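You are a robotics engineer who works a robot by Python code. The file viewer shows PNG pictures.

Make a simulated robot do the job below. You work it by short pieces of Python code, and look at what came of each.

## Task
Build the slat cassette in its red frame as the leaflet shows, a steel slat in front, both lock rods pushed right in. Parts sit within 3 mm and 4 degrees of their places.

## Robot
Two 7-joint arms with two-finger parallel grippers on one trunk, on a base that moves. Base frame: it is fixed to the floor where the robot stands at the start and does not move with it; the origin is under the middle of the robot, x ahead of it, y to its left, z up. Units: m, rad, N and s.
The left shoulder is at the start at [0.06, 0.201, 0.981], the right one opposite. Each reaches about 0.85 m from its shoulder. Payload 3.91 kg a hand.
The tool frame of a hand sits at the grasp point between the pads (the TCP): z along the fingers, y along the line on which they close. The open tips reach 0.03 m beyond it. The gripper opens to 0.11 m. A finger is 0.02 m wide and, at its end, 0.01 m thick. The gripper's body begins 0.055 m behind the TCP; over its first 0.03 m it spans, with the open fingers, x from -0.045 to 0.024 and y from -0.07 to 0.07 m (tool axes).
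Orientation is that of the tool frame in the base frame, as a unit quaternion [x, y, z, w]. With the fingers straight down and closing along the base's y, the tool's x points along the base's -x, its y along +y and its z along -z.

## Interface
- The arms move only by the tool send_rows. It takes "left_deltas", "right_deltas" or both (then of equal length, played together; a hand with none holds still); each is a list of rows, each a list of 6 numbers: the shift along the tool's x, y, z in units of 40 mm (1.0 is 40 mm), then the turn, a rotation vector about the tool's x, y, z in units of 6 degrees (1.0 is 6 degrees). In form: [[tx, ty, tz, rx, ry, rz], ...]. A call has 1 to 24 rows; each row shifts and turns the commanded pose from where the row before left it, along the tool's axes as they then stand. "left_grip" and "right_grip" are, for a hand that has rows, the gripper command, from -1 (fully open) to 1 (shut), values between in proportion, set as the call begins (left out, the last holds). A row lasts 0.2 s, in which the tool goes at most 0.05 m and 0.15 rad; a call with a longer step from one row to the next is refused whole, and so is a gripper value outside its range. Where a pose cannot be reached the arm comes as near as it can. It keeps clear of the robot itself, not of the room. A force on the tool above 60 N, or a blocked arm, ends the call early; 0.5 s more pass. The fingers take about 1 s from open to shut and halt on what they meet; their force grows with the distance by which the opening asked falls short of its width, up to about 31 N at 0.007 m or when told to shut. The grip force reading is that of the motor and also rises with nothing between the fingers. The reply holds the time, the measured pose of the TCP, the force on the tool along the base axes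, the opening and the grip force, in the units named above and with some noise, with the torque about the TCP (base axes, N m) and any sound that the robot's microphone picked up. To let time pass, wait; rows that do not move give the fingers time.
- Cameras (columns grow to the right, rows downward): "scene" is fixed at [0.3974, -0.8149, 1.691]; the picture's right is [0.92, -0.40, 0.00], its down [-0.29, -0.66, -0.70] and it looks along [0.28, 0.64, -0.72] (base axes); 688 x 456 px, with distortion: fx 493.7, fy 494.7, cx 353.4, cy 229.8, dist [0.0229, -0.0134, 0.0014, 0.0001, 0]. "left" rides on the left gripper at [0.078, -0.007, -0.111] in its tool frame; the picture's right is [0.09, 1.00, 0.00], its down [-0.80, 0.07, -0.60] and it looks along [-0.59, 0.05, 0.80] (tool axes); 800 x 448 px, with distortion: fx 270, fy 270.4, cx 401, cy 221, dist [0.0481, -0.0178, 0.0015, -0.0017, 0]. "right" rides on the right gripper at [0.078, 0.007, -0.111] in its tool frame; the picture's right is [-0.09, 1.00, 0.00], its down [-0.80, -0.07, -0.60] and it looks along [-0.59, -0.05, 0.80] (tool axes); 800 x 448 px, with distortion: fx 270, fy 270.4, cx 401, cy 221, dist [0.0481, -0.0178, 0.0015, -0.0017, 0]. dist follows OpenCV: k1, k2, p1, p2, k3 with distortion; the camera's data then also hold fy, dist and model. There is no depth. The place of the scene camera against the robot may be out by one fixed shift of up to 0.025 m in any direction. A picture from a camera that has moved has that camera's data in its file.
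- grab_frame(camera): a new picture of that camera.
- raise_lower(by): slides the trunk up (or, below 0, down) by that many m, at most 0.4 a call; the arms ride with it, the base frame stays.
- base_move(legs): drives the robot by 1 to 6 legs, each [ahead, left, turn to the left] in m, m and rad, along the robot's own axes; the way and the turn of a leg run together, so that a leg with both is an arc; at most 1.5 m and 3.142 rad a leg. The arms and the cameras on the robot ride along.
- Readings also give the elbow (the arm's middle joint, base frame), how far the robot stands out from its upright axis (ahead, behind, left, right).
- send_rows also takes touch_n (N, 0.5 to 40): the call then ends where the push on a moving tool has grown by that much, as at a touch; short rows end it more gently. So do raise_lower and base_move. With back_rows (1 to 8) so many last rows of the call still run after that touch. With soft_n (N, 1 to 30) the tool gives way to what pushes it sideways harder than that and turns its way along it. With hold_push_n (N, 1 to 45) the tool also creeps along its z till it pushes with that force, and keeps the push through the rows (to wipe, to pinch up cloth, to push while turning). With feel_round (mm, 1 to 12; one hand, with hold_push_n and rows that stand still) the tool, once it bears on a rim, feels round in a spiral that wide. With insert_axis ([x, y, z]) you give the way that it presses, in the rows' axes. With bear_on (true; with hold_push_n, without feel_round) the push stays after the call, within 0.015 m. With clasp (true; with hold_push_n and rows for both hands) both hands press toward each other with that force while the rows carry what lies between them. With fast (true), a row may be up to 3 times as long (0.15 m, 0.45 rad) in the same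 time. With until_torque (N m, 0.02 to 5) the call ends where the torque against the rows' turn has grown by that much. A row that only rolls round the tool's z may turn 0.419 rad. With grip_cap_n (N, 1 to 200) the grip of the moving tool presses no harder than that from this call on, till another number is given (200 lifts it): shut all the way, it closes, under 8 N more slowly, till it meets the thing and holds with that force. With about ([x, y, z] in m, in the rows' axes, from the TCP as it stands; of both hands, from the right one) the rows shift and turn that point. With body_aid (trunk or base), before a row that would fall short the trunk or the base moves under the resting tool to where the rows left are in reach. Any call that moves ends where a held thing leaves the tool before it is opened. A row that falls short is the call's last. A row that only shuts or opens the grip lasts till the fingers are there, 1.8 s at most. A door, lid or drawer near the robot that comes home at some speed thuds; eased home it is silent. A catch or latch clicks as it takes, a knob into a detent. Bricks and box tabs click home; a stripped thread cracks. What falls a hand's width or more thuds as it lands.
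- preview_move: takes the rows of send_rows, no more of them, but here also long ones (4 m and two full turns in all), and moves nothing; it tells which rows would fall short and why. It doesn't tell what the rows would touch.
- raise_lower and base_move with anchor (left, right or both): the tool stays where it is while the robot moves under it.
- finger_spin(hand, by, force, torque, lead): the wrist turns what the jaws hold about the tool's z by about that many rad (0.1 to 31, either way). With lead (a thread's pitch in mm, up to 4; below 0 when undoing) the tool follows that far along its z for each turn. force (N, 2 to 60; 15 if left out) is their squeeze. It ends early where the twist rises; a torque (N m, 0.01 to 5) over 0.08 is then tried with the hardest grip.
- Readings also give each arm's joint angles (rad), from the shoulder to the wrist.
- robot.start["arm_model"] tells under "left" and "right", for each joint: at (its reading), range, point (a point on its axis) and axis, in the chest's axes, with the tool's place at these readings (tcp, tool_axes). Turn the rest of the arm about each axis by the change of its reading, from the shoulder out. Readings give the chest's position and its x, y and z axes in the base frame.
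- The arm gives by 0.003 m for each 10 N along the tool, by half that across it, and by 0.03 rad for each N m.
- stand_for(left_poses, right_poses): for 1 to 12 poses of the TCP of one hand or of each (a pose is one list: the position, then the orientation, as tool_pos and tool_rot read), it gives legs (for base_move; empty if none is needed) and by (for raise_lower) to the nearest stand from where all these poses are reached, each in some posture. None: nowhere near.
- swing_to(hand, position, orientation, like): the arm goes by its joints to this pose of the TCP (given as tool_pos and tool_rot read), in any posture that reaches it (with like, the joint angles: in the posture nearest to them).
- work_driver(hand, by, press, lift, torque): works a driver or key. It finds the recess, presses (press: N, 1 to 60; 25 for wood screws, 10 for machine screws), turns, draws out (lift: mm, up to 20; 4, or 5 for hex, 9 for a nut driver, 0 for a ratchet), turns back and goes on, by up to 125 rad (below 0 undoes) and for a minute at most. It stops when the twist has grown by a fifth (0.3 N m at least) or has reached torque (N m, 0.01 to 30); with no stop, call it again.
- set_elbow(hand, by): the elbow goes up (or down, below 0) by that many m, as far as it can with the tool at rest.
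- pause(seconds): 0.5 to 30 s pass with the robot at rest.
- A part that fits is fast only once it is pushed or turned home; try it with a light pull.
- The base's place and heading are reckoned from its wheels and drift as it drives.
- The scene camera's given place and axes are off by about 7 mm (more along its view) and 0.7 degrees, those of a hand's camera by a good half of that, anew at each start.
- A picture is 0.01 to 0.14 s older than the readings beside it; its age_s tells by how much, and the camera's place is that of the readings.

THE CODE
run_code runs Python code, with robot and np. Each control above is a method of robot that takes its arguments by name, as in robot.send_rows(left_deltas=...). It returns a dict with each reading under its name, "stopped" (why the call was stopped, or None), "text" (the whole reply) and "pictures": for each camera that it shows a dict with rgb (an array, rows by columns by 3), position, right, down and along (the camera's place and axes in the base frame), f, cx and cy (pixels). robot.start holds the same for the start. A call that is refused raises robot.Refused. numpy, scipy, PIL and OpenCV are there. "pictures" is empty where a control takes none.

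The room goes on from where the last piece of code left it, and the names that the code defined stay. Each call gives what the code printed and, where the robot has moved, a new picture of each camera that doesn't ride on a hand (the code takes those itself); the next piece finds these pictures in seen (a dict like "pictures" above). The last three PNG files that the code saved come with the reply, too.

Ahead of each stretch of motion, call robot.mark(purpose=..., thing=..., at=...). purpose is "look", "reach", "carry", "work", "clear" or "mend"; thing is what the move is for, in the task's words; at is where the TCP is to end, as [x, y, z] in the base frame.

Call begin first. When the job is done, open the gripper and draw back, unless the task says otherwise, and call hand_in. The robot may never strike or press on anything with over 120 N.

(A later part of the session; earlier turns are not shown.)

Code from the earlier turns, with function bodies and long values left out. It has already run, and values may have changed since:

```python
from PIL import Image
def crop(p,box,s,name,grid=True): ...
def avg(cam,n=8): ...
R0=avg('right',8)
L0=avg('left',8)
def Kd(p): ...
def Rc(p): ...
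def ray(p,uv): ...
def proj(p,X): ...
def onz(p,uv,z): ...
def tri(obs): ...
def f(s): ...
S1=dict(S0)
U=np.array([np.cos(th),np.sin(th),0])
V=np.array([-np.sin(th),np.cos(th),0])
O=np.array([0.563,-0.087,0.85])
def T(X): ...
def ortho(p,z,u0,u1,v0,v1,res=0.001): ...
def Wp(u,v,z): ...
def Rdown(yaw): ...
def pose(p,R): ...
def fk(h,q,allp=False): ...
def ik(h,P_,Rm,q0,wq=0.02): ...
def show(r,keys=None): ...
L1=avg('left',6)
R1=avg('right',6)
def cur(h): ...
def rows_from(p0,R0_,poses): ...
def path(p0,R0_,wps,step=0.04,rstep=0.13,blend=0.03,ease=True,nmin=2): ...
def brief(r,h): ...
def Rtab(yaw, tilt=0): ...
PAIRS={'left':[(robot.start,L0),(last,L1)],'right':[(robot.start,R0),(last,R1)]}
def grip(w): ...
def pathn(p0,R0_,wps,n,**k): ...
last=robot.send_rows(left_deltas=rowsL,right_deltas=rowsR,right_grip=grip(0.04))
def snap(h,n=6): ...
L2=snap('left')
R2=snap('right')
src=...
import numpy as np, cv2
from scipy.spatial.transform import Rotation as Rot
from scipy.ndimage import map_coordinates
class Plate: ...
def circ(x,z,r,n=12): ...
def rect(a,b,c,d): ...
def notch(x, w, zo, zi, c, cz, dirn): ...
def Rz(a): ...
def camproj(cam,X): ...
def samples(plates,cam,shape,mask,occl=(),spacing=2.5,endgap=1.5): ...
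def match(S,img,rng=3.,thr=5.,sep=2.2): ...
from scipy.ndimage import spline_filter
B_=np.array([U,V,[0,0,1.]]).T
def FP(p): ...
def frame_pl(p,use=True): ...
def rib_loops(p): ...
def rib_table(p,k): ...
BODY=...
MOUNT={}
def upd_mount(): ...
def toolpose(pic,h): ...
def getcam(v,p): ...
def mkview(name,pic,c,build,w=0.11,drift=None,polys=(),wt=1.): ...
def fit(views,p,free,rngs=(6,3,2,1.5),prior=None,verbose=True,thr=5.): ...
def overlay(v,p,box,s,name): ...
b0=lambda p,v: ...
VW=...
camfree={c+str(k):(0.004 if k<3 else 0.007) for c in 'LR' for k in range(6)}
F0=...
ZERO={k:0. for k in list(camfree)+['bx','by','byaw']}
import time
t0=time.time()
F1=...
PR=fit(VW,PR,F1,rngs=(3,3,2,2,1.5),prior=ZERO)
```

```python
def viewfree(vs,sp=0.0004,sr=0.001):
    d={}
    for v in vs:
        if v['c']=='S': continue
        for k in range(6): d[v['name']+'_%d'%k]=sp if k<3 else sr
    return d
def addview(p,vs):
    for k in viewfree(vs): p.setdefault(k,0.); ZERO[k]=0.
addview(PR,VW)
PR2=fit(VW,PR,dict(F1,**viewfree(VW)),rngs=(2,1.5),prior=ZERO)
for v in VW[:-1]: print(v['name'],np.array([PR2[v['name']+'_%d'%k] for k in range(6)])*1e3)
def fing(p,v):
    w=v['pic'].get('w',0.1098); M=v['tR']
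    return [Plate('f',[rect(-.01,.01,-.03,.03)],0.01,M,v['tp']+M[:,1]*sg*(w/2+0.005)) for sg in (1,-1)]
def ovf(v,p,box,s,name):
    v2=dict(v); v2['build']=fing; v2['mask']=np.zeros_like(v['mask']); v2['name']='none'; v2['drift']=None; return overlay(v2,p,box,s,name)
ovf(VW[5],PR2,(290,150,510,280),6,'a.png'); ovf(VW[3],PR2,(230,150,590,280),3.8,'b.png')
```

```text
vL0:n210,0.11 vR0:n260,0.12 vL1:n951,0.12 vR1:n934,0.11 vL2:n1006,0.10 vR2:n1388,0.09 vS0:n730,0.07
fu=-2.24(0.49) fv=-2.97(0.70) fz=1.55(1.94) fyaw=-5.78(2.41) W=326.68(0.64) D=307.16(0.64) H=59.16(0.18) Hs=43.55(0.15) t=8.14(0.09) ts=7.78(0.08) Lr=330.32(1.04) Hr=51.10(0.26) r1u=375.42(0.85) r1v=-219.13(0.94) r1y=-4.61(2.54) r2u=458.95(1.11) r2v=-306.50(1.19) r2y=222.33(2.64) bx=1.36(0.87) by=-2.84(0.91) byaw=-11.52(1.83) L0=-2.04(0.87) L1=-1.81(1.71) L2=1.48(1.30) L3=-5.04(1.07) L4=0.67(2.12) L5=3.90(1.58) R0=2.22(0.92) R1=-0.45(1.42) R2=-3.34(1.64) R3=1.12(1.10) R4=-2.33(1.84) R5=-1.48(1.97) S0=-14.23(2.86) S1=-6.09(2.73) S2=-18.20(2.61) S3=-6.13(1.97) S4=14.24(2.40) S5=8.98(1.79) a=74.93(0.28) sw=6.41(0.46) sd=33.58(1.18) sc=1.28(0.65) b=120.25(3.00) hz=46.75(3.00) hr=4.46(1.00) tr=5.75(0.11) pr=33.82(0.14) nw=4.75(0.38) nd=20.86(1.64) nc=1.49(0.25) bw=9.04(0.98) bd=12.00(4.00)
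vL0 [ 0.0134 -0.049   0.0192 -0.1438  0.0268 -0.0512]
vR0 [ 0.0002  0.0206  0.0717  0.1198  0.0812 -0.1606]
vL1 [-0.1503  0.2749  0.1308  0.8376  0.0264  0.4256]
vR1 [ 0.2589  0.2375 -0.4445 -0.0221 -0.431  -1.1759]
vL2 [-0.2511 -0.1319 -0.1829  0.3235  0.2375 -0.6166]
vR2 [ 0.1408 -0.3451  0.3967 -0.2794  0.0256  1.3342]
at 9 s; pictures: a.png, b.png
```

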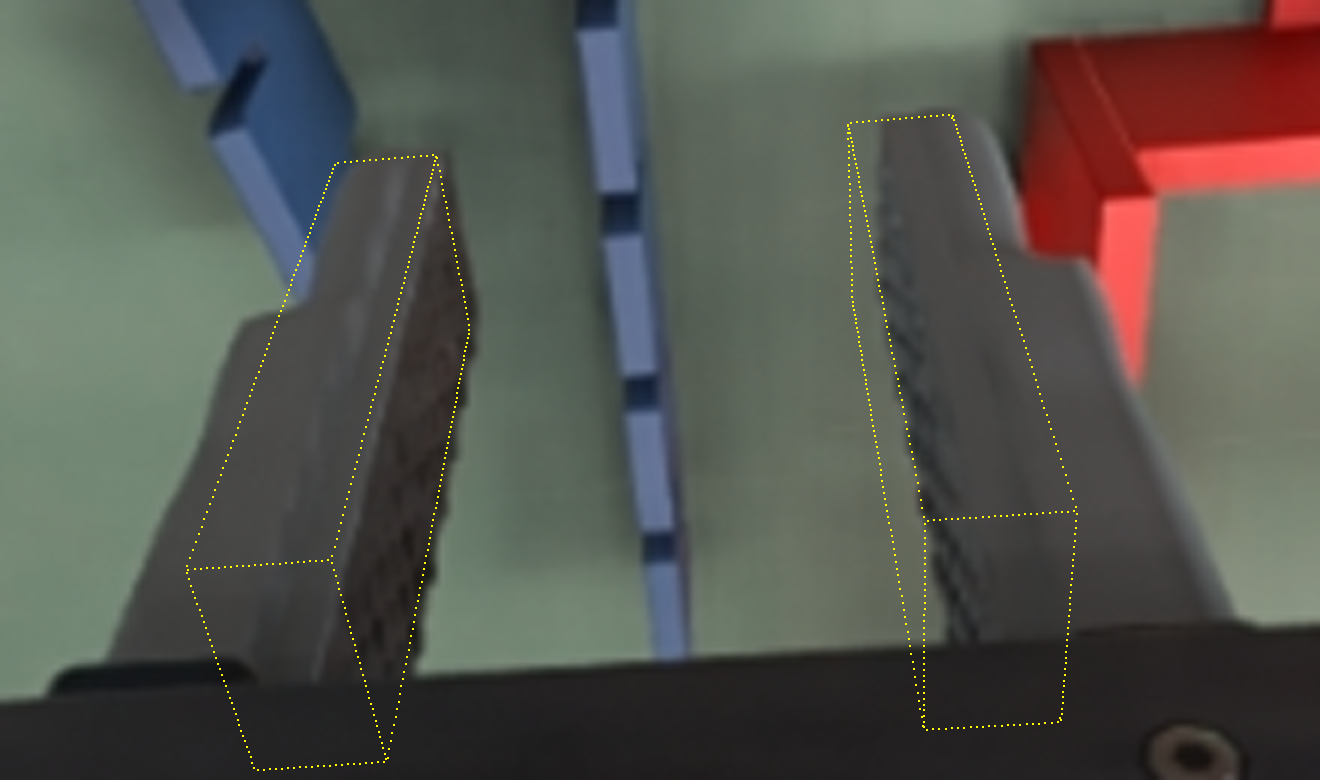

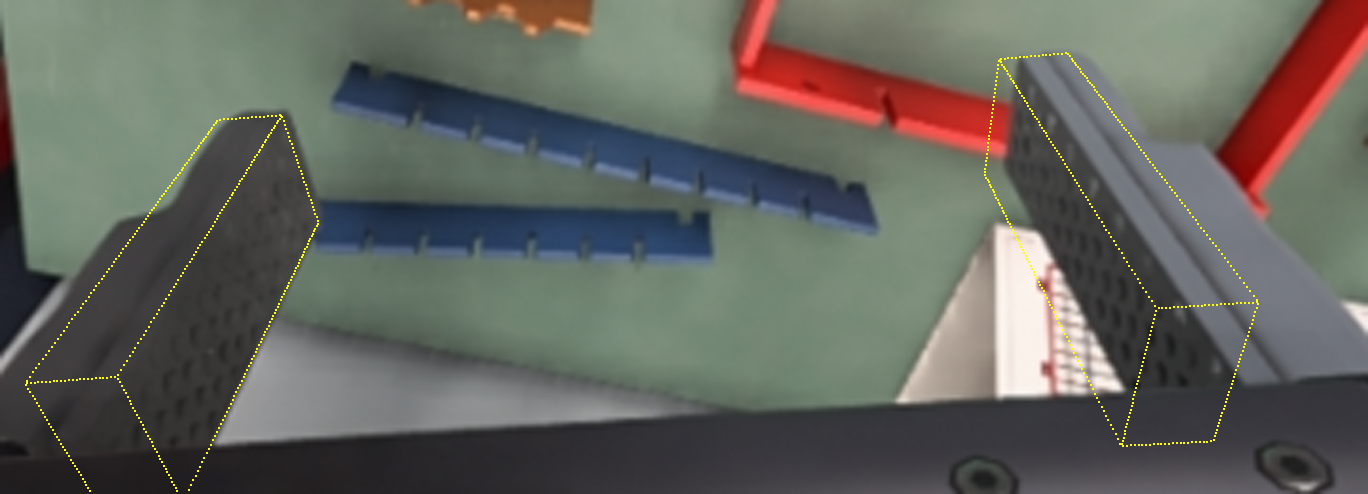

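```python
import inspect
def tipres(q):
    out=[]
    for v,w,a,b in TIPS:
        v2=dict(v); v2['name']='none'; v2['drift']=None; cam=getcam(v2,q)
        X=np.array([[q['fx'],-(w+q['fg'])/2,q['ft']],[q['fx'],(w+q['fg'])/2,q['ft']]])@v['tR'].T+v['tp']
        out.append((camproj(cam,X)-np.array([a,b])).ravel()/0.4)
    return np.concatenate(out)
def fit(views,p,free,rngs=(6,3,2,1.5),prior=None,verbose=True,thr=5.,extra=None):
    p=dict(p); keys=list(free); pc=dict(p) if prior is None else {**p,**prior}; sig=np.array([free[k] for k in keys]); x0=np.array([pc[k] for k in keys])
    for rng in rngs:
        for v in views:
            S=samples(v['build'](p,v),getcam(v,p),v['mask'].shape,v['mask']); v['m']=match(S,v['img'],rng,thr=thr)
        def res(x,only=None):
            q=dict(p); q.update(zip(keys,x0+x*sig)); out=[]
            for v in views:
                m=v['m']
                if only is not None and '_' in only and only.split('_')[0]!=v['name']: out.append(v['r']); continue
                E=np.concatenate([pl.edges() for pl in v['build'](q,v)]); X=E[m['ei'],0]+(E[m['ei'],1]-E[m['ei'],0])*m['t'][:,None]
                out.append(((camproj(getcam(v,q),X)-m['uv'])*m['n']).sum(1))
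            out.append(extra(q) if extra else np.zeros(0))
            return out
        x=(np.array([p[k] for k in keys])-x0)/sig
        for it in range(2):
            rs=res(x)
            for v,r in zip(views,rs): v['r']=r
            ne=len(rs[-1]); r=np.concatenate(rs); J=np.array([(np.concatenate(res(x+1e-3*np.eye(len(x))[i],keys[i]))-r)/1e-3 for i in range(len(x))]).T
            w0=np.concatenate([v['m']['w']*v['wt'] for v in views]+[np.ones(ne)]); dx=np.zeros(len(x))
            for k in range(12):
                w=w0**2/(1+((r+J@dx)/(0.25*rng))**2)
                if ne: w[-ne:]=1
                Hh=J.T@(J*w[:,None])+np.eye(len(x)); dx=np.linalg.solve(Hh,-(J.T@(w*r))-x)
            x=x+dx
        p.update(zip(keys,x0+x*sig))
    rs=res(x); sd=np.sqrt(np.diag(np.linalg.inv(Hh)))*sig
    if verbose:
        print(' '.join('%s:n%d,%.2f'%(v['name'],len(r),np.median(np.abs(r)) if len(r) else 0) for v,r in zip(views,rs)),rs[-1].round(1) if ne else '')
        print(' '.join('%s=%.2f(%.2f)'%(k,p[k]*1e3,s*1e3) for k,s in zip(keys,sd) if '_' not in k and (verbose is True or k in verbose)))
    return p
TIPS=[(VW[5],0.0401,(364.1,175.1),(436.3,169.4)),(VW[3],0.1098,(305.2,178.8),(497.3,164.6)),(VW[4],0.1101,(305.9,164.8),(504.8,181.0))]
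PR2.update(fx=0.01,fg=0.002,ft=0.03); ZERO.update(fx=0.01,fg=0.002,ft=0.03)
F1.update(fx=.001,fg=.001,ft=.001)
PR=fit(VW,PR2,dict(F1,**viewfree(VW,0.0005,0.0015)),rngs=(2,1.5),prior=ZERO,extra=tipres)
for v in VW[:-1]: print(v['name'],np.array([PR[v['name']+'_%d'%k] for k in range(6)])*1e3)
pt,Rt=toolpose(R2,'right'); print(T(pt),(Rt*Rtab(90).inv()).as_rotvec()@B_)
```

```text
vL0:n211,0.11 vR0:n258,0.12 vL1:n951,0.13 vR1:n927,0.11 vL2:n1006,0.10 vR2:n1386,0.09 vS0:n733,0.07 [-0.5 -0.6 -0.7  0.1 -0.1  0.7  0.8  0.1  0.2  0.2 -0.5 -0.4]
fu=-2.13(0.50) fv=-4.21(0.46) fz=-0.00(1.11) fyaw=-1.48(1.27) W=327.45(0.46) D=307.84(0.49) H=59.34(0.16) Hs=43.66(0.15) t=8.15(0.09) ts=7.81(0.08) Lr=331.06(0.93) Hr=51.20(0.26) r1u=377.34(0.49) r1v=-219.27(0.63) r1y=-0.58(1.57) r2u=461.53(0.67) r2v=-306.58(0.79) r2y=226.43(1.74) bx=1.65(0.97) by=-3.34(0.93) byaw=-11.07(2.12) L0=-3.31(0.31) L1=-2.90(0.83) L2=1.44(0.80) L3=-4.96(1.27) L4=3.46(1.49) L5=1.23(1.22) R0=-0.02(0.25) R1=-0.60(0.83) R2=-3.05(0.82) R3=0.45(1.26) R4=-0.44(1.38) R5=-4.70(1.22) S0=-10.08(2.25) S1=-5.16(2.40) S2=-20.06(1.94) S3=-6.36(1.95) S4=11.43(1.90) S5=5.92(1.07) a=75.10(0.27) sw=6.32(0.45) sd=34.16(1.26) sc=1.49(0.68) b=120.25(3.00) hz=46.75(3.00) hr=4.46(1.00) tr=5.76(0.11) pr=33.94(0.13) nw=4.77(0.38) nd=20.98(1.62) nc=1.50(0.25) bw=9.08(0.98) bd=12.00(4.00) fx=10.11(0.66) fg=1.99(0.43) ft=30.31(0.87)
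vL0 [-0.0072 -0.0976  0.0204 -0.4096  0.1925 -0.1505]
vR0 [ 0.0329  0.0453  0.0864  0.2446  0.1508 -0.4357]
vL1 [-0.3552  0.3025  0.4859  0.7421 -0.5215  1.0095]
vR1 [ 0.245   0.5822 -0.57    0.7478 -0.5242 -1.0442]
vL2 [ 0.0366 -0.1631 -0.125   0.6926 -1.1555  0.0183]
vR2 [ 0.0505 -0.6636  0.0861 -0.9985 -0.2956  1.7985]
[[ 0.3672 -0.2083  0.1596]] [ 0.0004  0.0079 -0.0023]
at 9 s; pictures: none, as the robot has not moved
```

```python
LASTPIC={'right':R2,'left':L2}
def snap(h,n=6):
    p=avg(h,n); PAIRS[h].append((last,p)); p['w']=last[h+'_gripper_width']; LASTPIC[h]=p; return p
def now(h):
    p=robot.grab_frame(camera=h)['pictures'][h]; return toolpose(p,h)
def perr(h,P_,R):
    p,Rt=now(h); return ((p-P_)@B_*1e3).round(2),((Rt*R.inv()).as_rotvec()@B_*1e3).round(1)
def go(h,wps,w=None,step=0.04,rstep=0.13,blend=0.03,nmin=2,hold=0,ease=True,**k):
    global last
    p0,R0_=now(h); pp=path(p0,R0_,wps,step=step,rstep=rstep,blend=blend,nmin=nmin,ease=ease); rows=rows_from(p0,R0_,pp)+[[0.]*6]*hold
    assert len(rows)<=24,len(rows)
    a={h+'_deltas':rows}
    if w is not None: a[h+'_grip']=grip(w)
    if not k.get('nopre'):
        pv=robot.preview_move(**{h+'_deltas':rows})['text']
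        if 'every row is in reach' not in pv: raise RuntimeError(pv)
    k.pop('nopre',None)
    last=robot.send_rows(**a,**k); brief(last,h); print(' rows',len(rows),'err',*perr(h,*wps[-1]))
    return last
def mark(purpose,thing,P_): robot.mark(purpose=purpose,thing=thing,at=[float(x) for x in P_])
G=Wp(PR['r1u'],PR['r1v'],0.047); RG=Rtab(90+np.degrees(PR['r1y']))
mark('reach','blue rib',G)
go('right',[(G,RG)],w=0.026,step=0.03)
R3=snap('right'); v3=mkview('vR3',R3,'R',b0); addview(PR,[v3]); overlay(v3,PR,(150,0,650,280),2.8,'a.png'); print(last['text'])
```

```text
t 10.7 stop None T [ 0.379  -0.2216  0.045 ] F [-0.5, 0.5, -0.4] M [-0.02, -0.02, 0.01] w 0.0266 gf 0.0 q [0.428, 0.965, 0.272, 1.164, -0.665, 1.028, -1.154] chest z 1.1203 {}
 rows 5 err [ 2.17 -2.43 -2.62] [ 2.1 -2.6 -0.9]
clock: 10.7
left_tool_pos: [0.6052, 0.1808, 1.0789]
left_tool_rot: [0.549, 0.777, -0.179, 0.251]
left_ft_force: [-0.2, 0.0, 1.2]
left_wrist_torque: [-0.01, -0.02, -0.03]
left_gripper_width: 0.1101
left_grip_force: 0.1
left_joint angles: [0.099, 0.63, 0.079, 1.372, 0.194, 1.354, -1.97]
left_elbow: [0.318, 0.1471, 1.3672]
right_tool_pos: [0.9941, -0.1701, 0.895]
right_tool_rot: [0.815, -0.579, 0.001, -0.001]
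right_ft_force: [-0.5, 0.5, -0.4]
right_wrist_torque: [-0.02, -0.02, 0.01]
right_gripper_width: 0.0266
right_grip_force: 0.0
right_joint angles: [0.428, 0.965, 0.272, 1.164, -0.665, 1.028, -1.154]
right_elbow: [0.7964, -0.3563, 1.2614]
right joints allow a turn about the tool's z of: [4.887, -1.92]
trunk travel left (down, up): [-0.564, 0.026]
robot x, y, heading: [0.3162, -0.2605, 0.683]
stands out: [0.644, 0.287, 0.379, 0.455]
chest position: [0.3183, -0.2597, 1.1203]
chest axes: [[0.7753, 0.6316, -0.0025], [-0.6316, 0.7753, 0.0003], [0.0022, 0.0013, 1.0]]
at 11 s; pictures: scene, a.png
```

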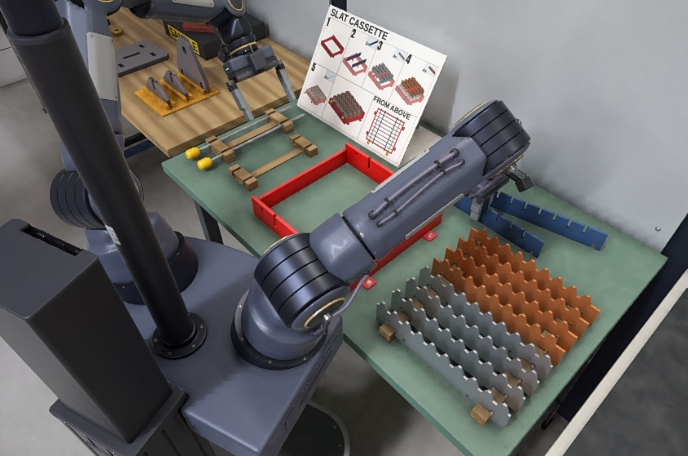

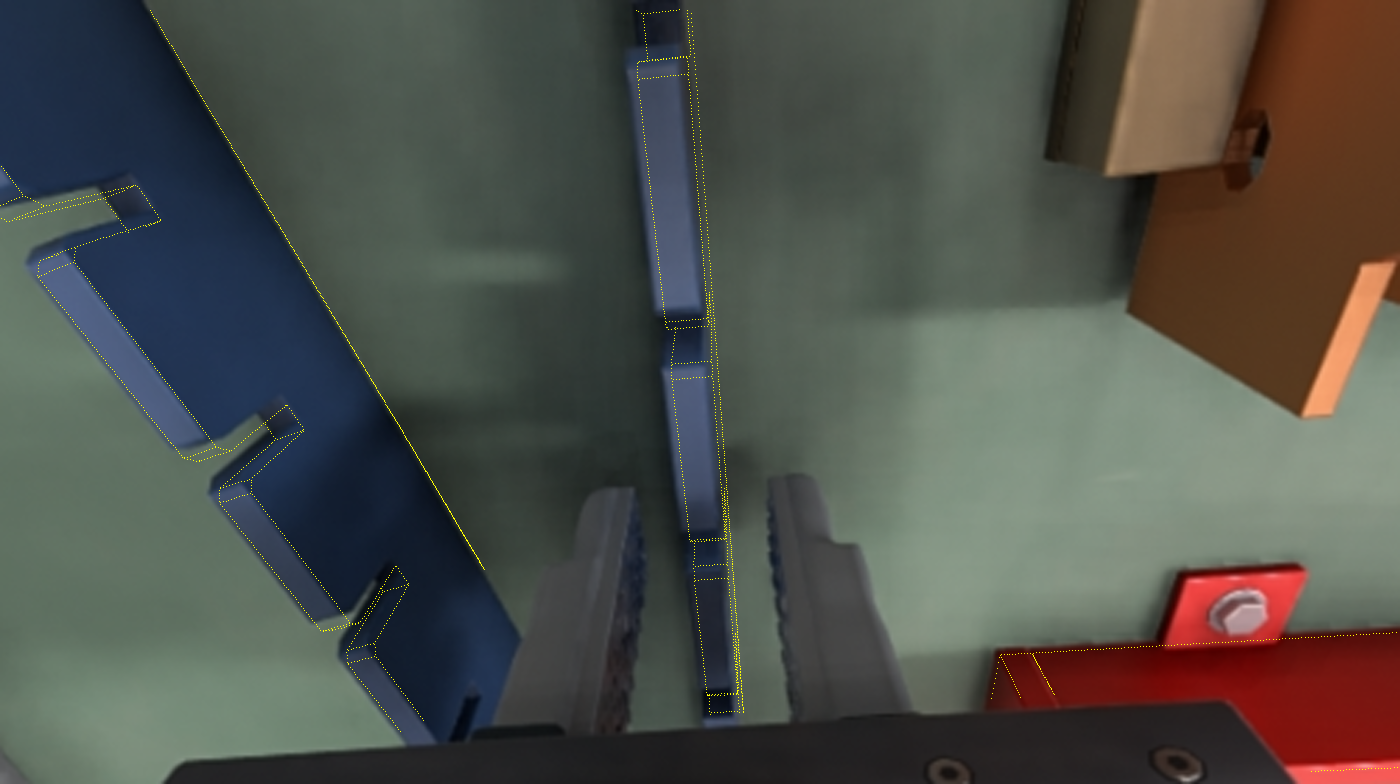

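```python
R3b=avg('right',6); R3b['w']=R3['w']; print(R3b['position']-R3['position'], np.abs(R3b['rgb'].astype(float)-R3['rgb']).mean())
VW.append(v3)
vf=viewfree(VW,0.0007,0.0015)
PR=fit([v3],PR,viewfree([v3],0.001,0.002),rngs=(5,3,2),prior=ZERO)
PR=fit(VW,PR,dict(F1,ncz=.001,**vf),rngs=(2,1.5,1.5),prior=ZERO,extra=tipres)
for v in VW:
    if v['c']!='S': print(v['name'],np.array([PR[v['name']+'_%d'%k] for k in range(6)])*1e3)
overlay(v3,PR,(150,0,650,280),2.8,'a.png')
def truetool(v,p):
    n=v['name']; d=np.array([p[n+'_%d'%k] for k in range(6)]); dR=Rot.from_rotvec(d[3:])
    C=v['pic']['position']; return C+d[:3]+dR.apply(v['tp']-C),dR*Rot.from_matrix(v['tR'])
pt,Rt=truetool(v3,PR); pl=rib_table(PR,'r1'); print('rib in tool',Rt.inv().apply(pl.p-pt)*1e3,Rt.inv().apply(pl.M.T))
```

```text
[0. 0. 0.] 4.67068359375
vR3:n1286,0.24 

vL0:n212,0.11 vR0:n258,0.12 vL1:n994,0.13 vR1:n941,0.11 vL2:n1008,0.11 vR2:n1380,0.10 vS0:n733,0.08 vR3:n1267,0.12 [-0.4 -0.7 -0.6  0.1 -0.   0.6  0.8  0.   0.1  0.3 -0.4 -0.4]
fu=-2.03(0.54) fv=-4.34(0.51) fz=-0.15(1.11) fyaw=-1.92(1.29) W=327.57(0.45) D=307.95(0.46) H=59.47(0.14) Hs=43.84(0.12) t=8.16(0.09) ts=7.82(0.07) Lr=331.10(0.92) Hr=51.45(0.13) r1u=377.71(0.47) r1v=-219.71(0.61) r1y=-0.77(1.53) r2u=461.84(0.60) r2v=-306.89(0.75) r2y=224.72(1.48) bx=1.63(1.05) by=-3.54(1.04) byaw=-11.13(2.08) L0=-3.31(0.32) L1=-2.48(0.84) L2=1.53(0.82) L3=-4.43(1.27) L4=3.29(1.52) L5=1.44(1.22) R0=-0.13(0.23) R1=-0.09(0.83) R2=-3.08(0.83) R3=1.28(1.07) R4=0.30(1.24) R5=-4.57(1.18) S0=-10.13(2.25) S1=-5.37(2.41) S2=-20.56(1.93) S3=-6.60(1.94) S4=11.66(1.89) S5=6.27(1.09) a=74.96(0.23) sw=6.20(0.36) sd=34.35(1.24) sc=1.60(0.67) b=120.25(3.00) hz=46.75(3.00) hr=4.46(1.00) tr=5.99(0.05) pr=33.88(0.10) nw=4.89(0.11) nd=21.93(0.29) nc=1.42(0.09) bw=9.11(0.97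) bd=12.00(4.00) fx=9.80(0.66) fg=2.00(0.43) ft=30.14(0.89) ncz=2.84(0.37)
vL0 [-0.0184 -0.0619  0.0428 -0.1871  0.222   0.018 ]
vR0 [ 0.0683 -0.0464  0.0899 -0.1573  0.2701 -0.6319]
vL1 [-0.451   0.4127  0.6387  0.514  -0.7363  0.8236]
vR1 [ 0.4813  0.5901 -0.6257  0.0704 -0.8989 -1.2898]
vL2 [ 0.1629 -0.0983 -0.2528  0.8619 -1.2112  0.0292]
vR2 [ 0.5655 -1.1876 -0.1961 -0.6297 -0.2974  1.1345]
vR3 [-0.7843  0.4062  0.2636 -0.2225  0.9979  0.9704]
rib in tool [-1.2336  1.08   44.7966] [[-1.     -0.0002  0.0022]
 [-0.0002  1.     -0.0016]
 [-0.0022 -0.0016 -1.    ]]
at 11 s; pictures: a.png
```

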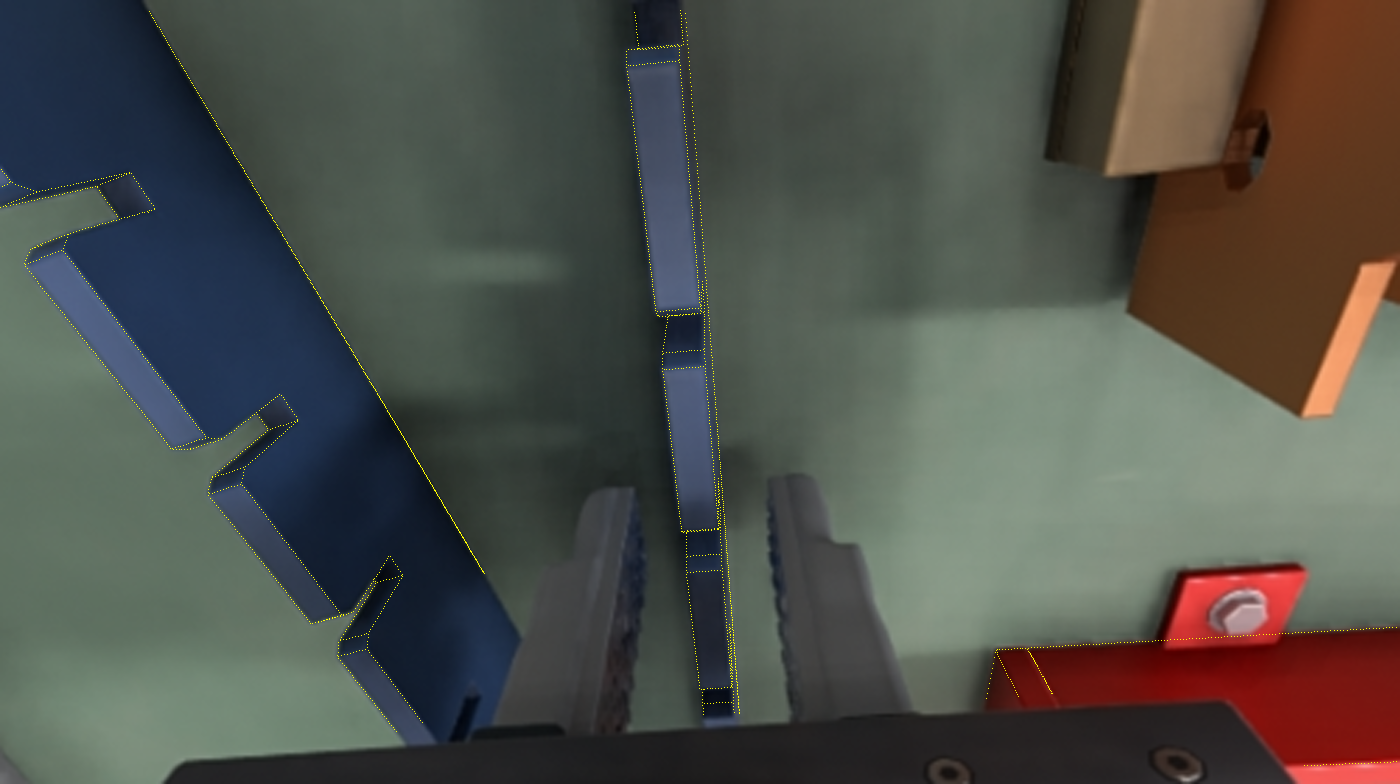

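```python
def rows(h,rr,w=None,**k):
    global last
    a={h+'_deltas':[[float(x) for x in r] for r in rr]}
    if w is not None: a[h+'_grip']=grip(w)
    last=robot.send_rows(**a,**k); brief(last,h); return last
mark('reach','blue rib',G)
rows('right',[[0,0.9/40,0,0,0,0],[0]*6,[0]*6,[0]*6],w=0)
R4=snap('right'); crop(R4,(250,0,550,280),3.5,'a.png')
```

```text
t 12.1 stop None T [ 0.3772 -0.2211  0.0466] F [-0.7, 1.0, 0.4] M [-0.02, 0.03, 0.01] w 0.0058 gf 30.7 q [0.428, 0.963, 0.272, 1.164, -0.665, 1.031, -1.155] chest z 1.1203 {'left_mean force': [-0.1, 0.13, 0.06], 'right_mean force': [-0.44, -0.19, 0.26]}
at 12 s; pictures: scene, a.png
```

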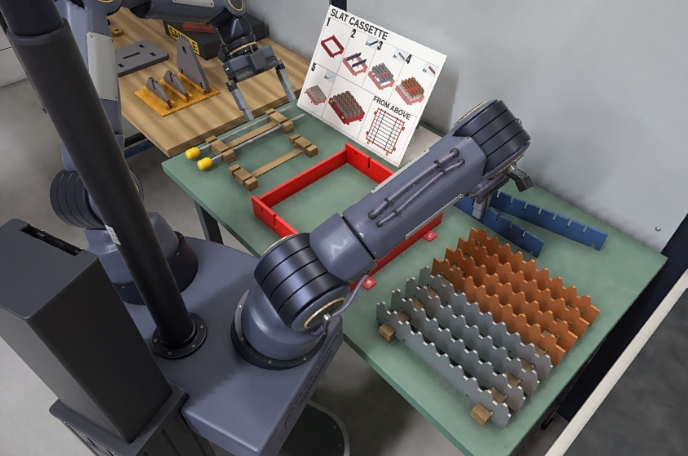

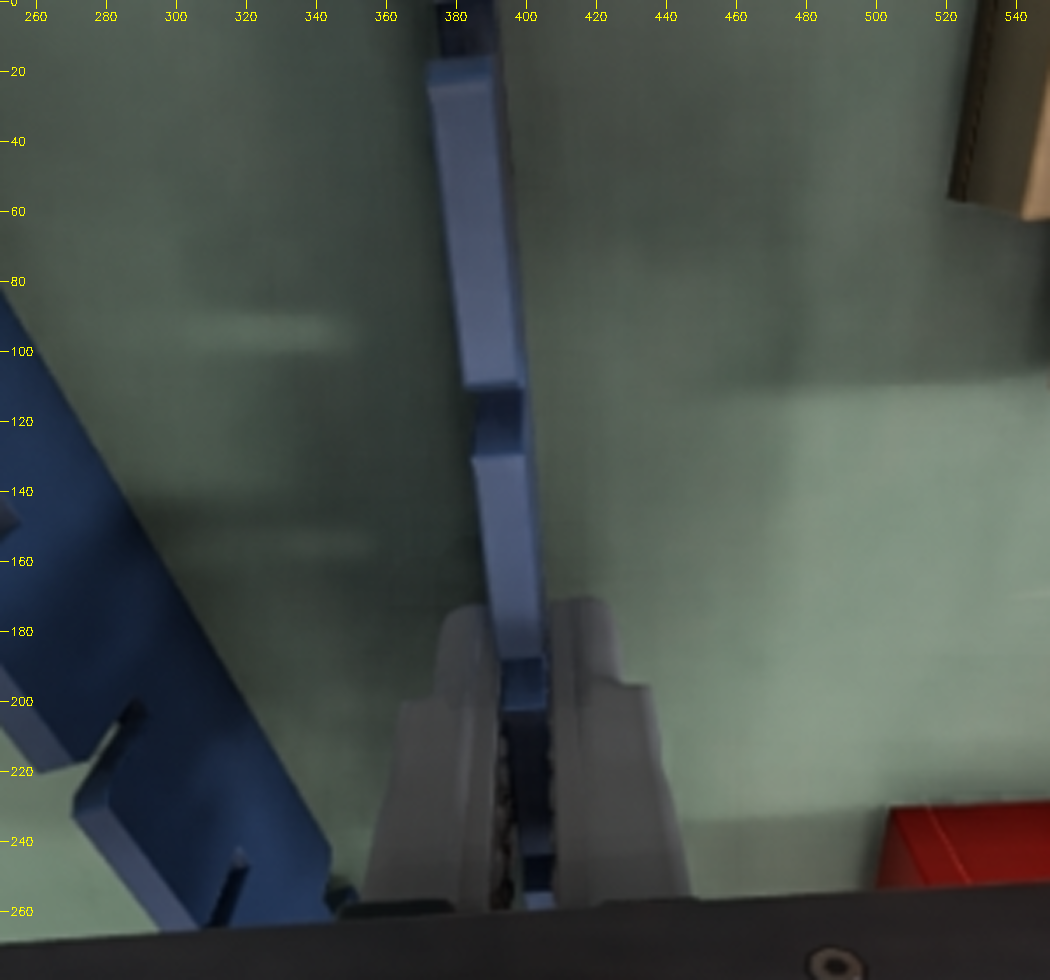

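```python
def Fw(u,v,z,p=None):
    M,o=FP(PR if p is None else p); return o+M@np.array([u,v,z])
def RF(yaw,tilt=0): return Rtab(yaw+np.degrees(PR['fyaw']),tilt)
H1=Fw(PR['D']/2,PR['a'],0.116)
mark('carry','blue rib',Fw(PR['D']/2,PR['a'],0.06))
go('right',[(Wp(0.377,-0.221,0.142),Rtab(90)),(Wp(0.24,-0.15,0.145),Rtab(62)),(Fw(0.154,0.06,0.14),RF(3)),(H1,RF(0))],step=0.04,rstep=0.12,blend=0.025,hold=2)
R5=snap('right');L5=snap('left'); crop(R5,(0,0,800,300),1.8,'a.png'); crop(L5,(230,0,630,280),3.5,'b.png')
```

```text
t 16.2 stop None T [0.15   0.0711 0.115 ] F [0.4, 0.0, -7.0] M [0.0, 0.0, 0.01] w 0.0058 gf 31.0 q [-0.449, 0.852, 0.024, 1.611, -0.443, 0.883, 1.117] chest z 1.1206 {'left_mean force': [0.07, -0.34, 0.31], 'right_mean force': [-0.3, 0.07, -7.59]}
 rows 19 err [-2.42  0.95 -2.68] [ 0.5 -9.9 12.7]
at 16 s; pictures: scene, a.png, b.png
```

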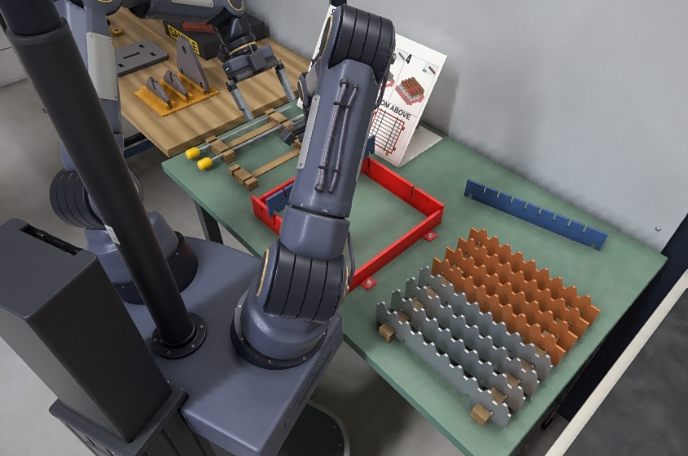

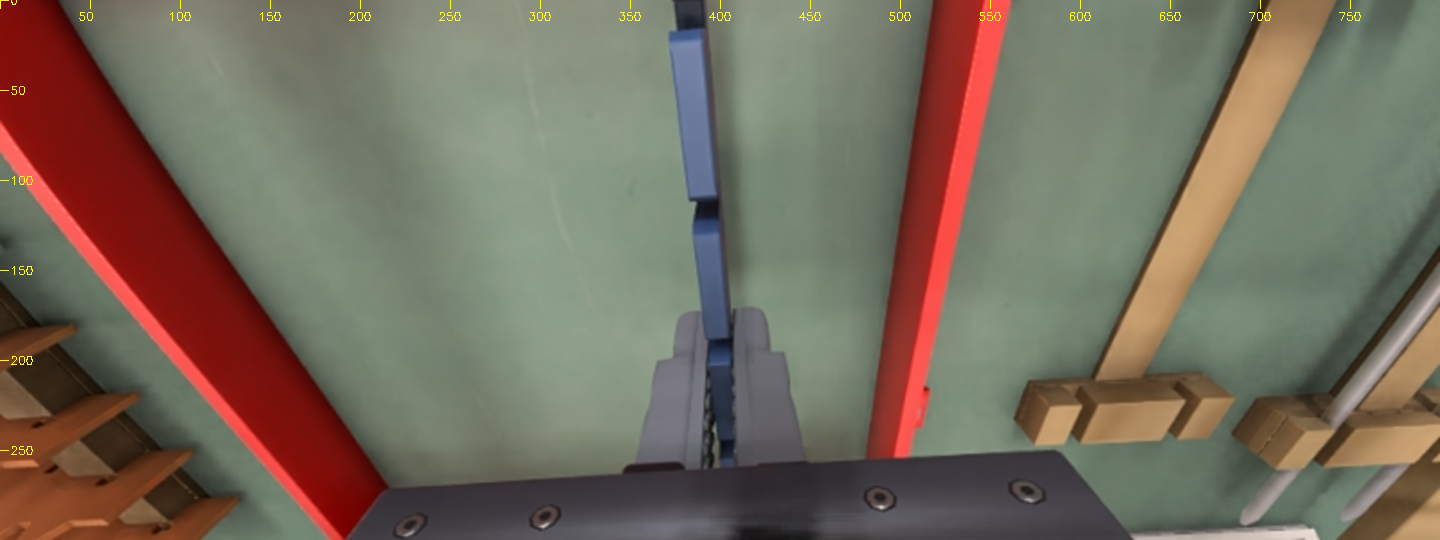

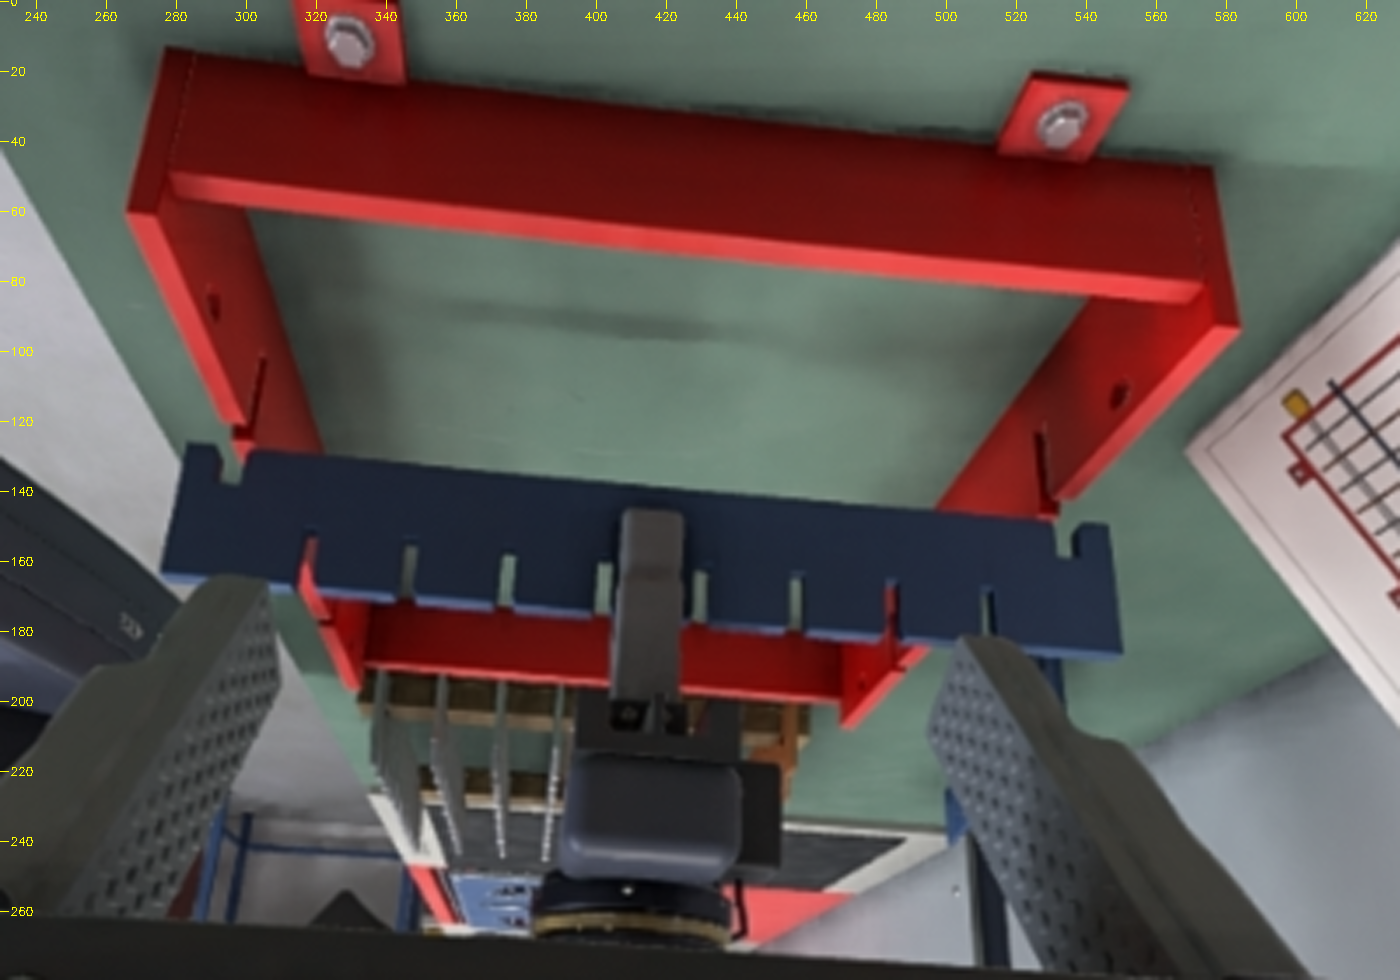

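```python
def grippolys(pic,pt,Rt,w):
    out=[]
    for (x0,x1,y0,y1,z0,z1) in [(-.012,.012,-w/2-.013,w/2+.013,-.0,.032),(-.013,.013,-w/2-.022,w/2+.022,-.06,.003),(-.047,.027,-.072,.072,-.12,-.053),(-.05,.11,-.05,.05,-.26,-.09)]:
        Xb=Rt.apply(np.array([[x,y,z] for x in(x0,x1) for y in (y0,y1) for z in (z0,z1)]))+pt
        if ((Xb-pic['position'])@pic['along']).min()<0.01: continue
        out.append(cv2.convexHull(np.int32(proj(pic,Xb)))[:,0])
    return out
def part_pose(p,k,base_yaw):
    M,o=FP(p); return M@Rot.from_rotvec([p[k+'a'],p[k+'b'],p[k+'c']]).as_matrix()@Rz(base_yaw),o+M@np.array([p[k+'u'],p[k+'v'],p[k+'z']])
def rib_in(p,k,use=True):
    M,o=part_pose(p,k,0); return Plate(k,rib_loops(p),p['tr'],M,o,use)
def setpart(p,k,u,v,z,a=0,b=0,c=0): p.update({k+'u':u,k+'v':v,k+'z':z,k+'a':a,k+'b':b,k+'c':c})
def partfree(k,s=0.004,r=0.02): return {k+'u':s,k+'v':s,k+'z':s,k+'a':r,k+'b':r,k+'c':r}
def toF(X): M,o=FP(PR); return (np.array(X)-o)@M
def initheld(k,Rpic,dz):
    pt,Rt=toolpose(Rpic,'right'); return pt,Rt,toF(pt+Rt.apply([0,0,dz]))
pt,Rt,c=initheld('A',R5,0.045); e=(Rt*RF(0).inv()).as_rotvec()@B_
setpart(PR,'A',c[0]+0.001,c[1],c[2],*e)
bA=lambda p,v: frame_pl(p)+[rib_in(p,'A')]
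vR5=mkview('vR5',R5,'R',bA); vL5=mkview('vL5',L5,'L',bA,polys=grippolys(L5,pt,Rt,0.006)); addview(PR,[vR5,vL5])
print({k:round(PR[k]*1e3,2) for k in partfree('A')})
PR=fit([vR5,vL5],PR,dict(partfree('A'),**viewfree([vR5,vL5],0.0008,0.0015)),rngs=(4,3,2,1.5),prior=ZERO)
F2=dict(F1,ncz=.001,bc=.001,bcz=.002)
VW+= [vR5,vL5]
PR=fit(VW,PR,dict(F2,**partfree('A'),**viewfree(VW,0.0007,0.0015)),rngs=(2,1.5),prior=ZERO,extra=tipres)
for v in VW[-4:]:
    if v['c']!='S': print(v['name'],np.array([PR[v['name']+'_%d'%k] for k in range(6)])*1e3)
overlay(vL5,PR,(255,0,595,220),4,'a.png'); overlay(vR5,PR,(0,0,600,300),2.4,'b.png')
pt,Rt=truetool(vR5,PR); pl=rib_in(PR,'A'); print('rib in tool',Rt.inv().apply(pl.p-pt)*1e3,Rt.inv().apply(pl.M.T))
```

```text
{'Au': np.float64(153.0), 'Av': np.float64(75.93), 'Az': np.float64(68.33), 'Aa': np.float64(0.5), 'Ab': np.float64(-9.92), 'Ac': np.float64(12.68)}
vR5:n1154,0.15 vL5:n1032,0.11 
Au=153.60(0.21) Av=75.39(0.18) Az=67.35(0.18) Aa=2.30(2.22) Ab=-10.82(1.84) Ac=15.91(1.91)
vL0:n212,0.11 vR0:n258,0.12 vL1:n975,0.14 vR1:n945,0.12 vL2:n1005,0.11 vR2:n1384,0.10 vS0:n729,0.08 vR3:n1263,0.13 vR5:n1160,0.14 vL5:n1034,0.11 [-0.3 -0.7 -0.6  0.1 -0.   0.6  0.9  0.  -0.   0.3 -0.6 -0.3]
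fu=-2.24(0.47) fv=-3.93(0.43) fz=-0.63(1.00) fyaw=-1.98(1.18) W=327.79(0.42) D=308.16(0.42) H=59.55(0.12) Hs=43.91(0.09) t=8.13(0.08) ts=7.80(0.05) Lr=332.15(0.64) Hr=51.61(0.11) r1u=377.79(0.45) r1v=-219.49(0.54) r1y=-0.88(1.41) r2u=462.01(0.57) r2v=-306.83(0.65) r2y=224.86(1.39) bx=1.12(0.99) by=-3.33(0.98) byaw=-11.09(2.04) L0=-3.34(0.30) L1=-2.45(0.77) L2=1.49(0.75) L3=-4.50(1.10) L4=3.60(1.37) L5=1.48(1.06) R0=-0.15(0.21) R1=0.06(0.76) R2=-3.06(0.76) R3=1.86(0.87) R4=0.37(1.08) R5=-4.70(1.09) S0=-10.65(2.18) S1=-5.56(2.34) S2=-21.25(1.83) S3=-6.91(1.89) S4=11.80(1.82) S5=6.36(1.03) a=74.98(0.22) sw=6.12(0.35) sd=34.40(1.24) sc=1.53(0.66) b=120.25(3.00) hz=46.75(3.00) hr=4.46(1.00) tr=5.93(0.04) pr=33.94(0.08) nw=4.86(0.10) nd=21.94(0.29) nc=1.45(0.08) bw=9.07(0.85) bd=12.00(4.00) fx=9.79(0.60) fg=1.98(0.42) ft=30.06(0.85) ncz=3.07(0.44) bc=1.00(1.00) bcz=2.00(2.00) Au=153.78(0.30) Av=75.32(0.22) Az=67.28(0.21) Aa=3.38(2.26) Ab=-10.02(1.88) Ac=14.83(1.86)
vR3 [-0.7837  0.4051  0.0107  0.0003  0.9707  0.7475]
vR5 [ 0.2988 -0.4383  0.5014 -0.1869  0.5104  0.4751]
vL5 [ 0.4069 -0.4412  0.0978 -0.28   -0.1891  0.3952]
rib in tool [-1.4956  0.2351 46.9978] [[-1.      0.0016 -0.0007]
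 [ 0.0016  1.     -0.0029]
 [ 0.0007 -0.0029 -1.    ]]
at 16 s; pictures: a.png, b.png
```

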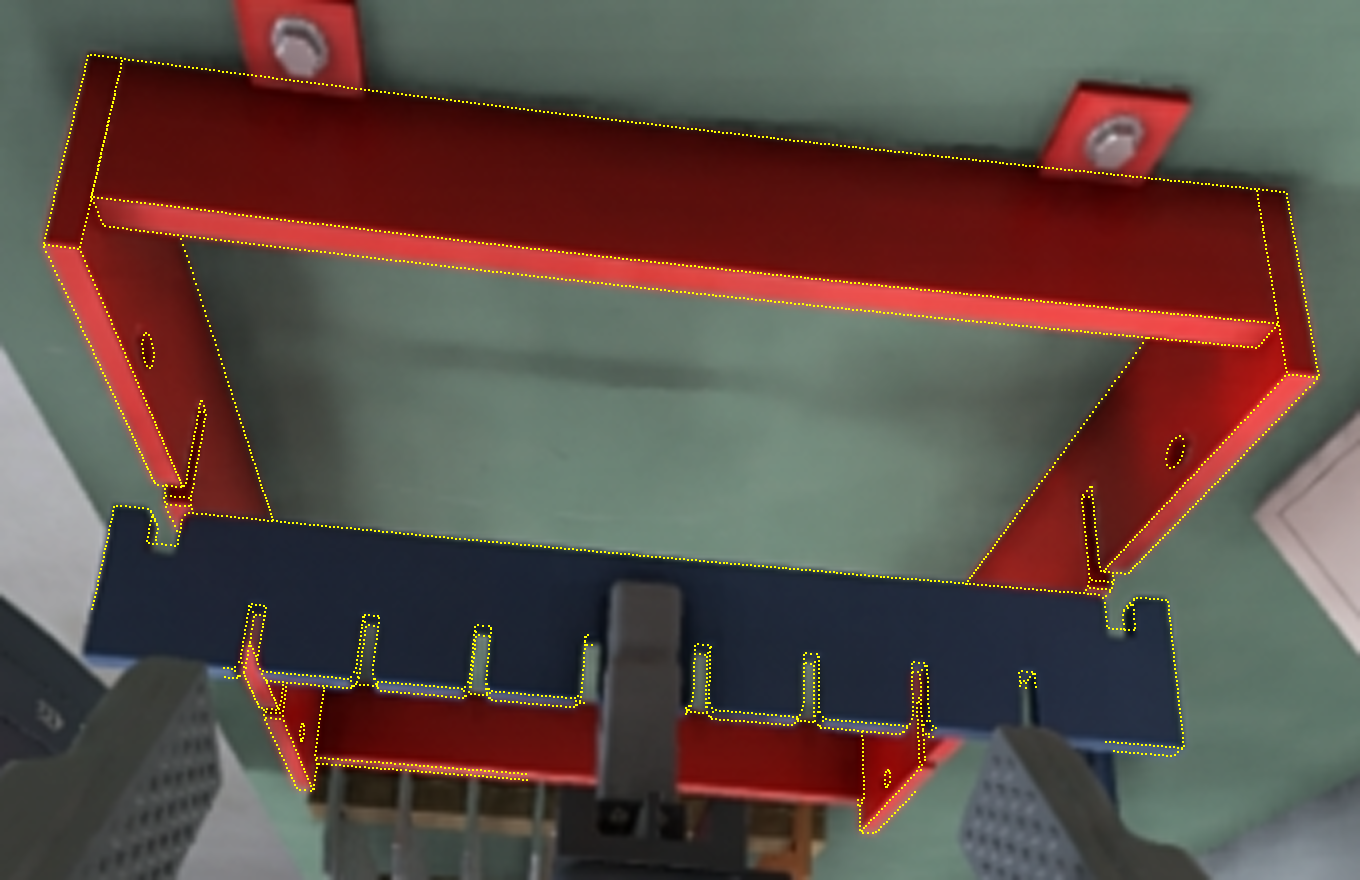

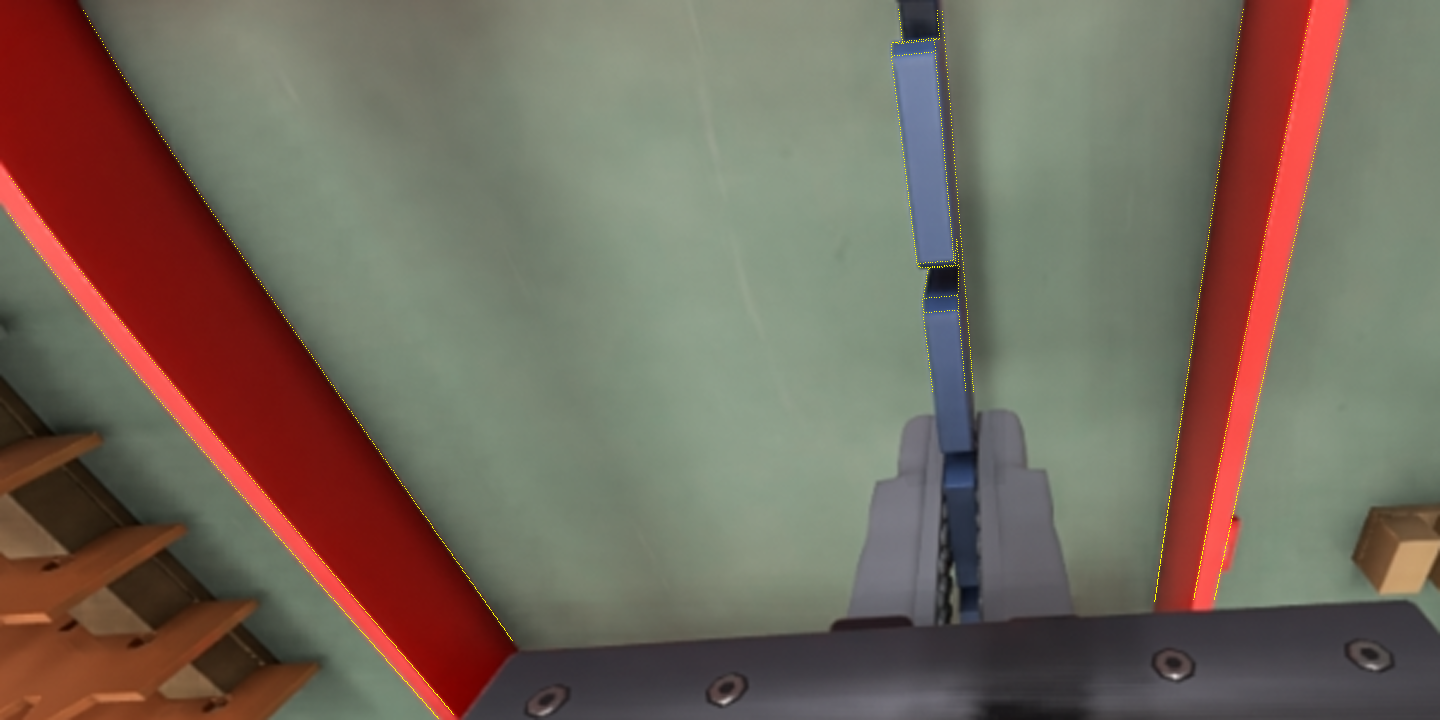

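```python
PR['bd']=0.014
def corr_rows(k,base_yaw,target,vR,n=2,rot=(1,1,1)):
    M,o=part_pose(PR,k,base_yaw); Mf,of=FP(PR); ot=of+Mf@np.array(target)
    rv=Rot.from_matrix(Mf@Rz(base_yaw)@M.T).as_rotvec(); dR=Rot.from_rotvec(Mf@((rv@Mf)*np.array(rot)))
    pt,Rt=truetool(vR,PR); p1=ot+dR.apply(pt-o); R1_=dR*Rt
    return rows_from(pt,Rt,path(pt,Rt,[(p1,R1_)],nmin=n,ease=False))
NV=[10]
def measure(k,build,dz,extra_free={},rngs=(4,3,2,1.5),w=0.006,pred=None,verbose=True):
    global PR
    Rp=snap('right',5); Lp=snap('left',5); NV[0]+=1
    pt,Rt=toolpose(Rp,'right')
    vR=mkview('vR%d'%NV[0],Rp,'R',build); vL=mkview('vL%d'%NV[0],Lp,'L',build,polys=grippolys(Lp,pt,Rt,Rp['w'])); addview(PR,[vR,vL])
    if pred is not None:
        # part rides with the tool
        Mh,oh,by=pred; M=Rt.as_matrix()@Mh; o=pt+Rt.apply(oh); Mf,of=FP(PR)
        setpart(PR,k,*((o-of)@Mf),*Rot.from_matrix(Mf.T@M@Rz(-by)).as_rotvec())
        print('pred',np.array([PR[x] for x in partfree(k)]).round(5)*1e3)
    PR=fit([vR,vL],PR,dict(partfree(k,0.002,0.01),**extra_free,**viewfree([vR,vL],0.0008,0.0015)),rngs=rngs,prior=ZERO,verbose=verbose)
    return vR,vL
def inhand(k,by,vR):
    pt,Rt=truetool(vR,PR); M,o=part_pose(PR,k,by); Mh=Rt.as_matrix().T@M; oh=Rt.inv().apply(o-pt); return Mh,oh,by
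IH=inhand('A',0,vR5)
rr=corr_rows('A',0,(PR['D']/2,PR['a'],0.0625),vR5); print(np.round(rr,3))
rows('right',rr+[[0]*6]*2)
vR,vL=measure('A',bA,0,pred=IH); overlay(vL,PR,(255,0,595,220),4,'a.png')
```

```text
[[-0.009 -0.002  0.06   0.016  0.048  0.071]
 [-0.009 -0.002  0.06   0.016  0.048  0.071]]
t 17.6 stop None T [0.1512 0.0702 0.1097] F [1.3, -0.5, -7.4] M [-0.02, 0.03, 0.01] w 0.0058 gf 31.3 q [-0.44, 0.864, 0.023, 1.602, -0.429, 0.888, 1.124] chest z 1.1206 {'left_mean force': [-0.23, 0.1, 0.22], 'right_mean force': [0.07, -0.16, -7.38]}
pred [153.5   75.11  63.86  -1.6    4.35 -10.06]
vR11:n1124,0.14 vL11:n1012,0.10 
Au=154.00(0.19) Av=74.43(0.16) Az=62.77(0.17) Aa=-1.41(2.00) Ab=5.51(1.74) Ac=-8.70(1.70)
at 18 s; pictures: scene, a.png
```

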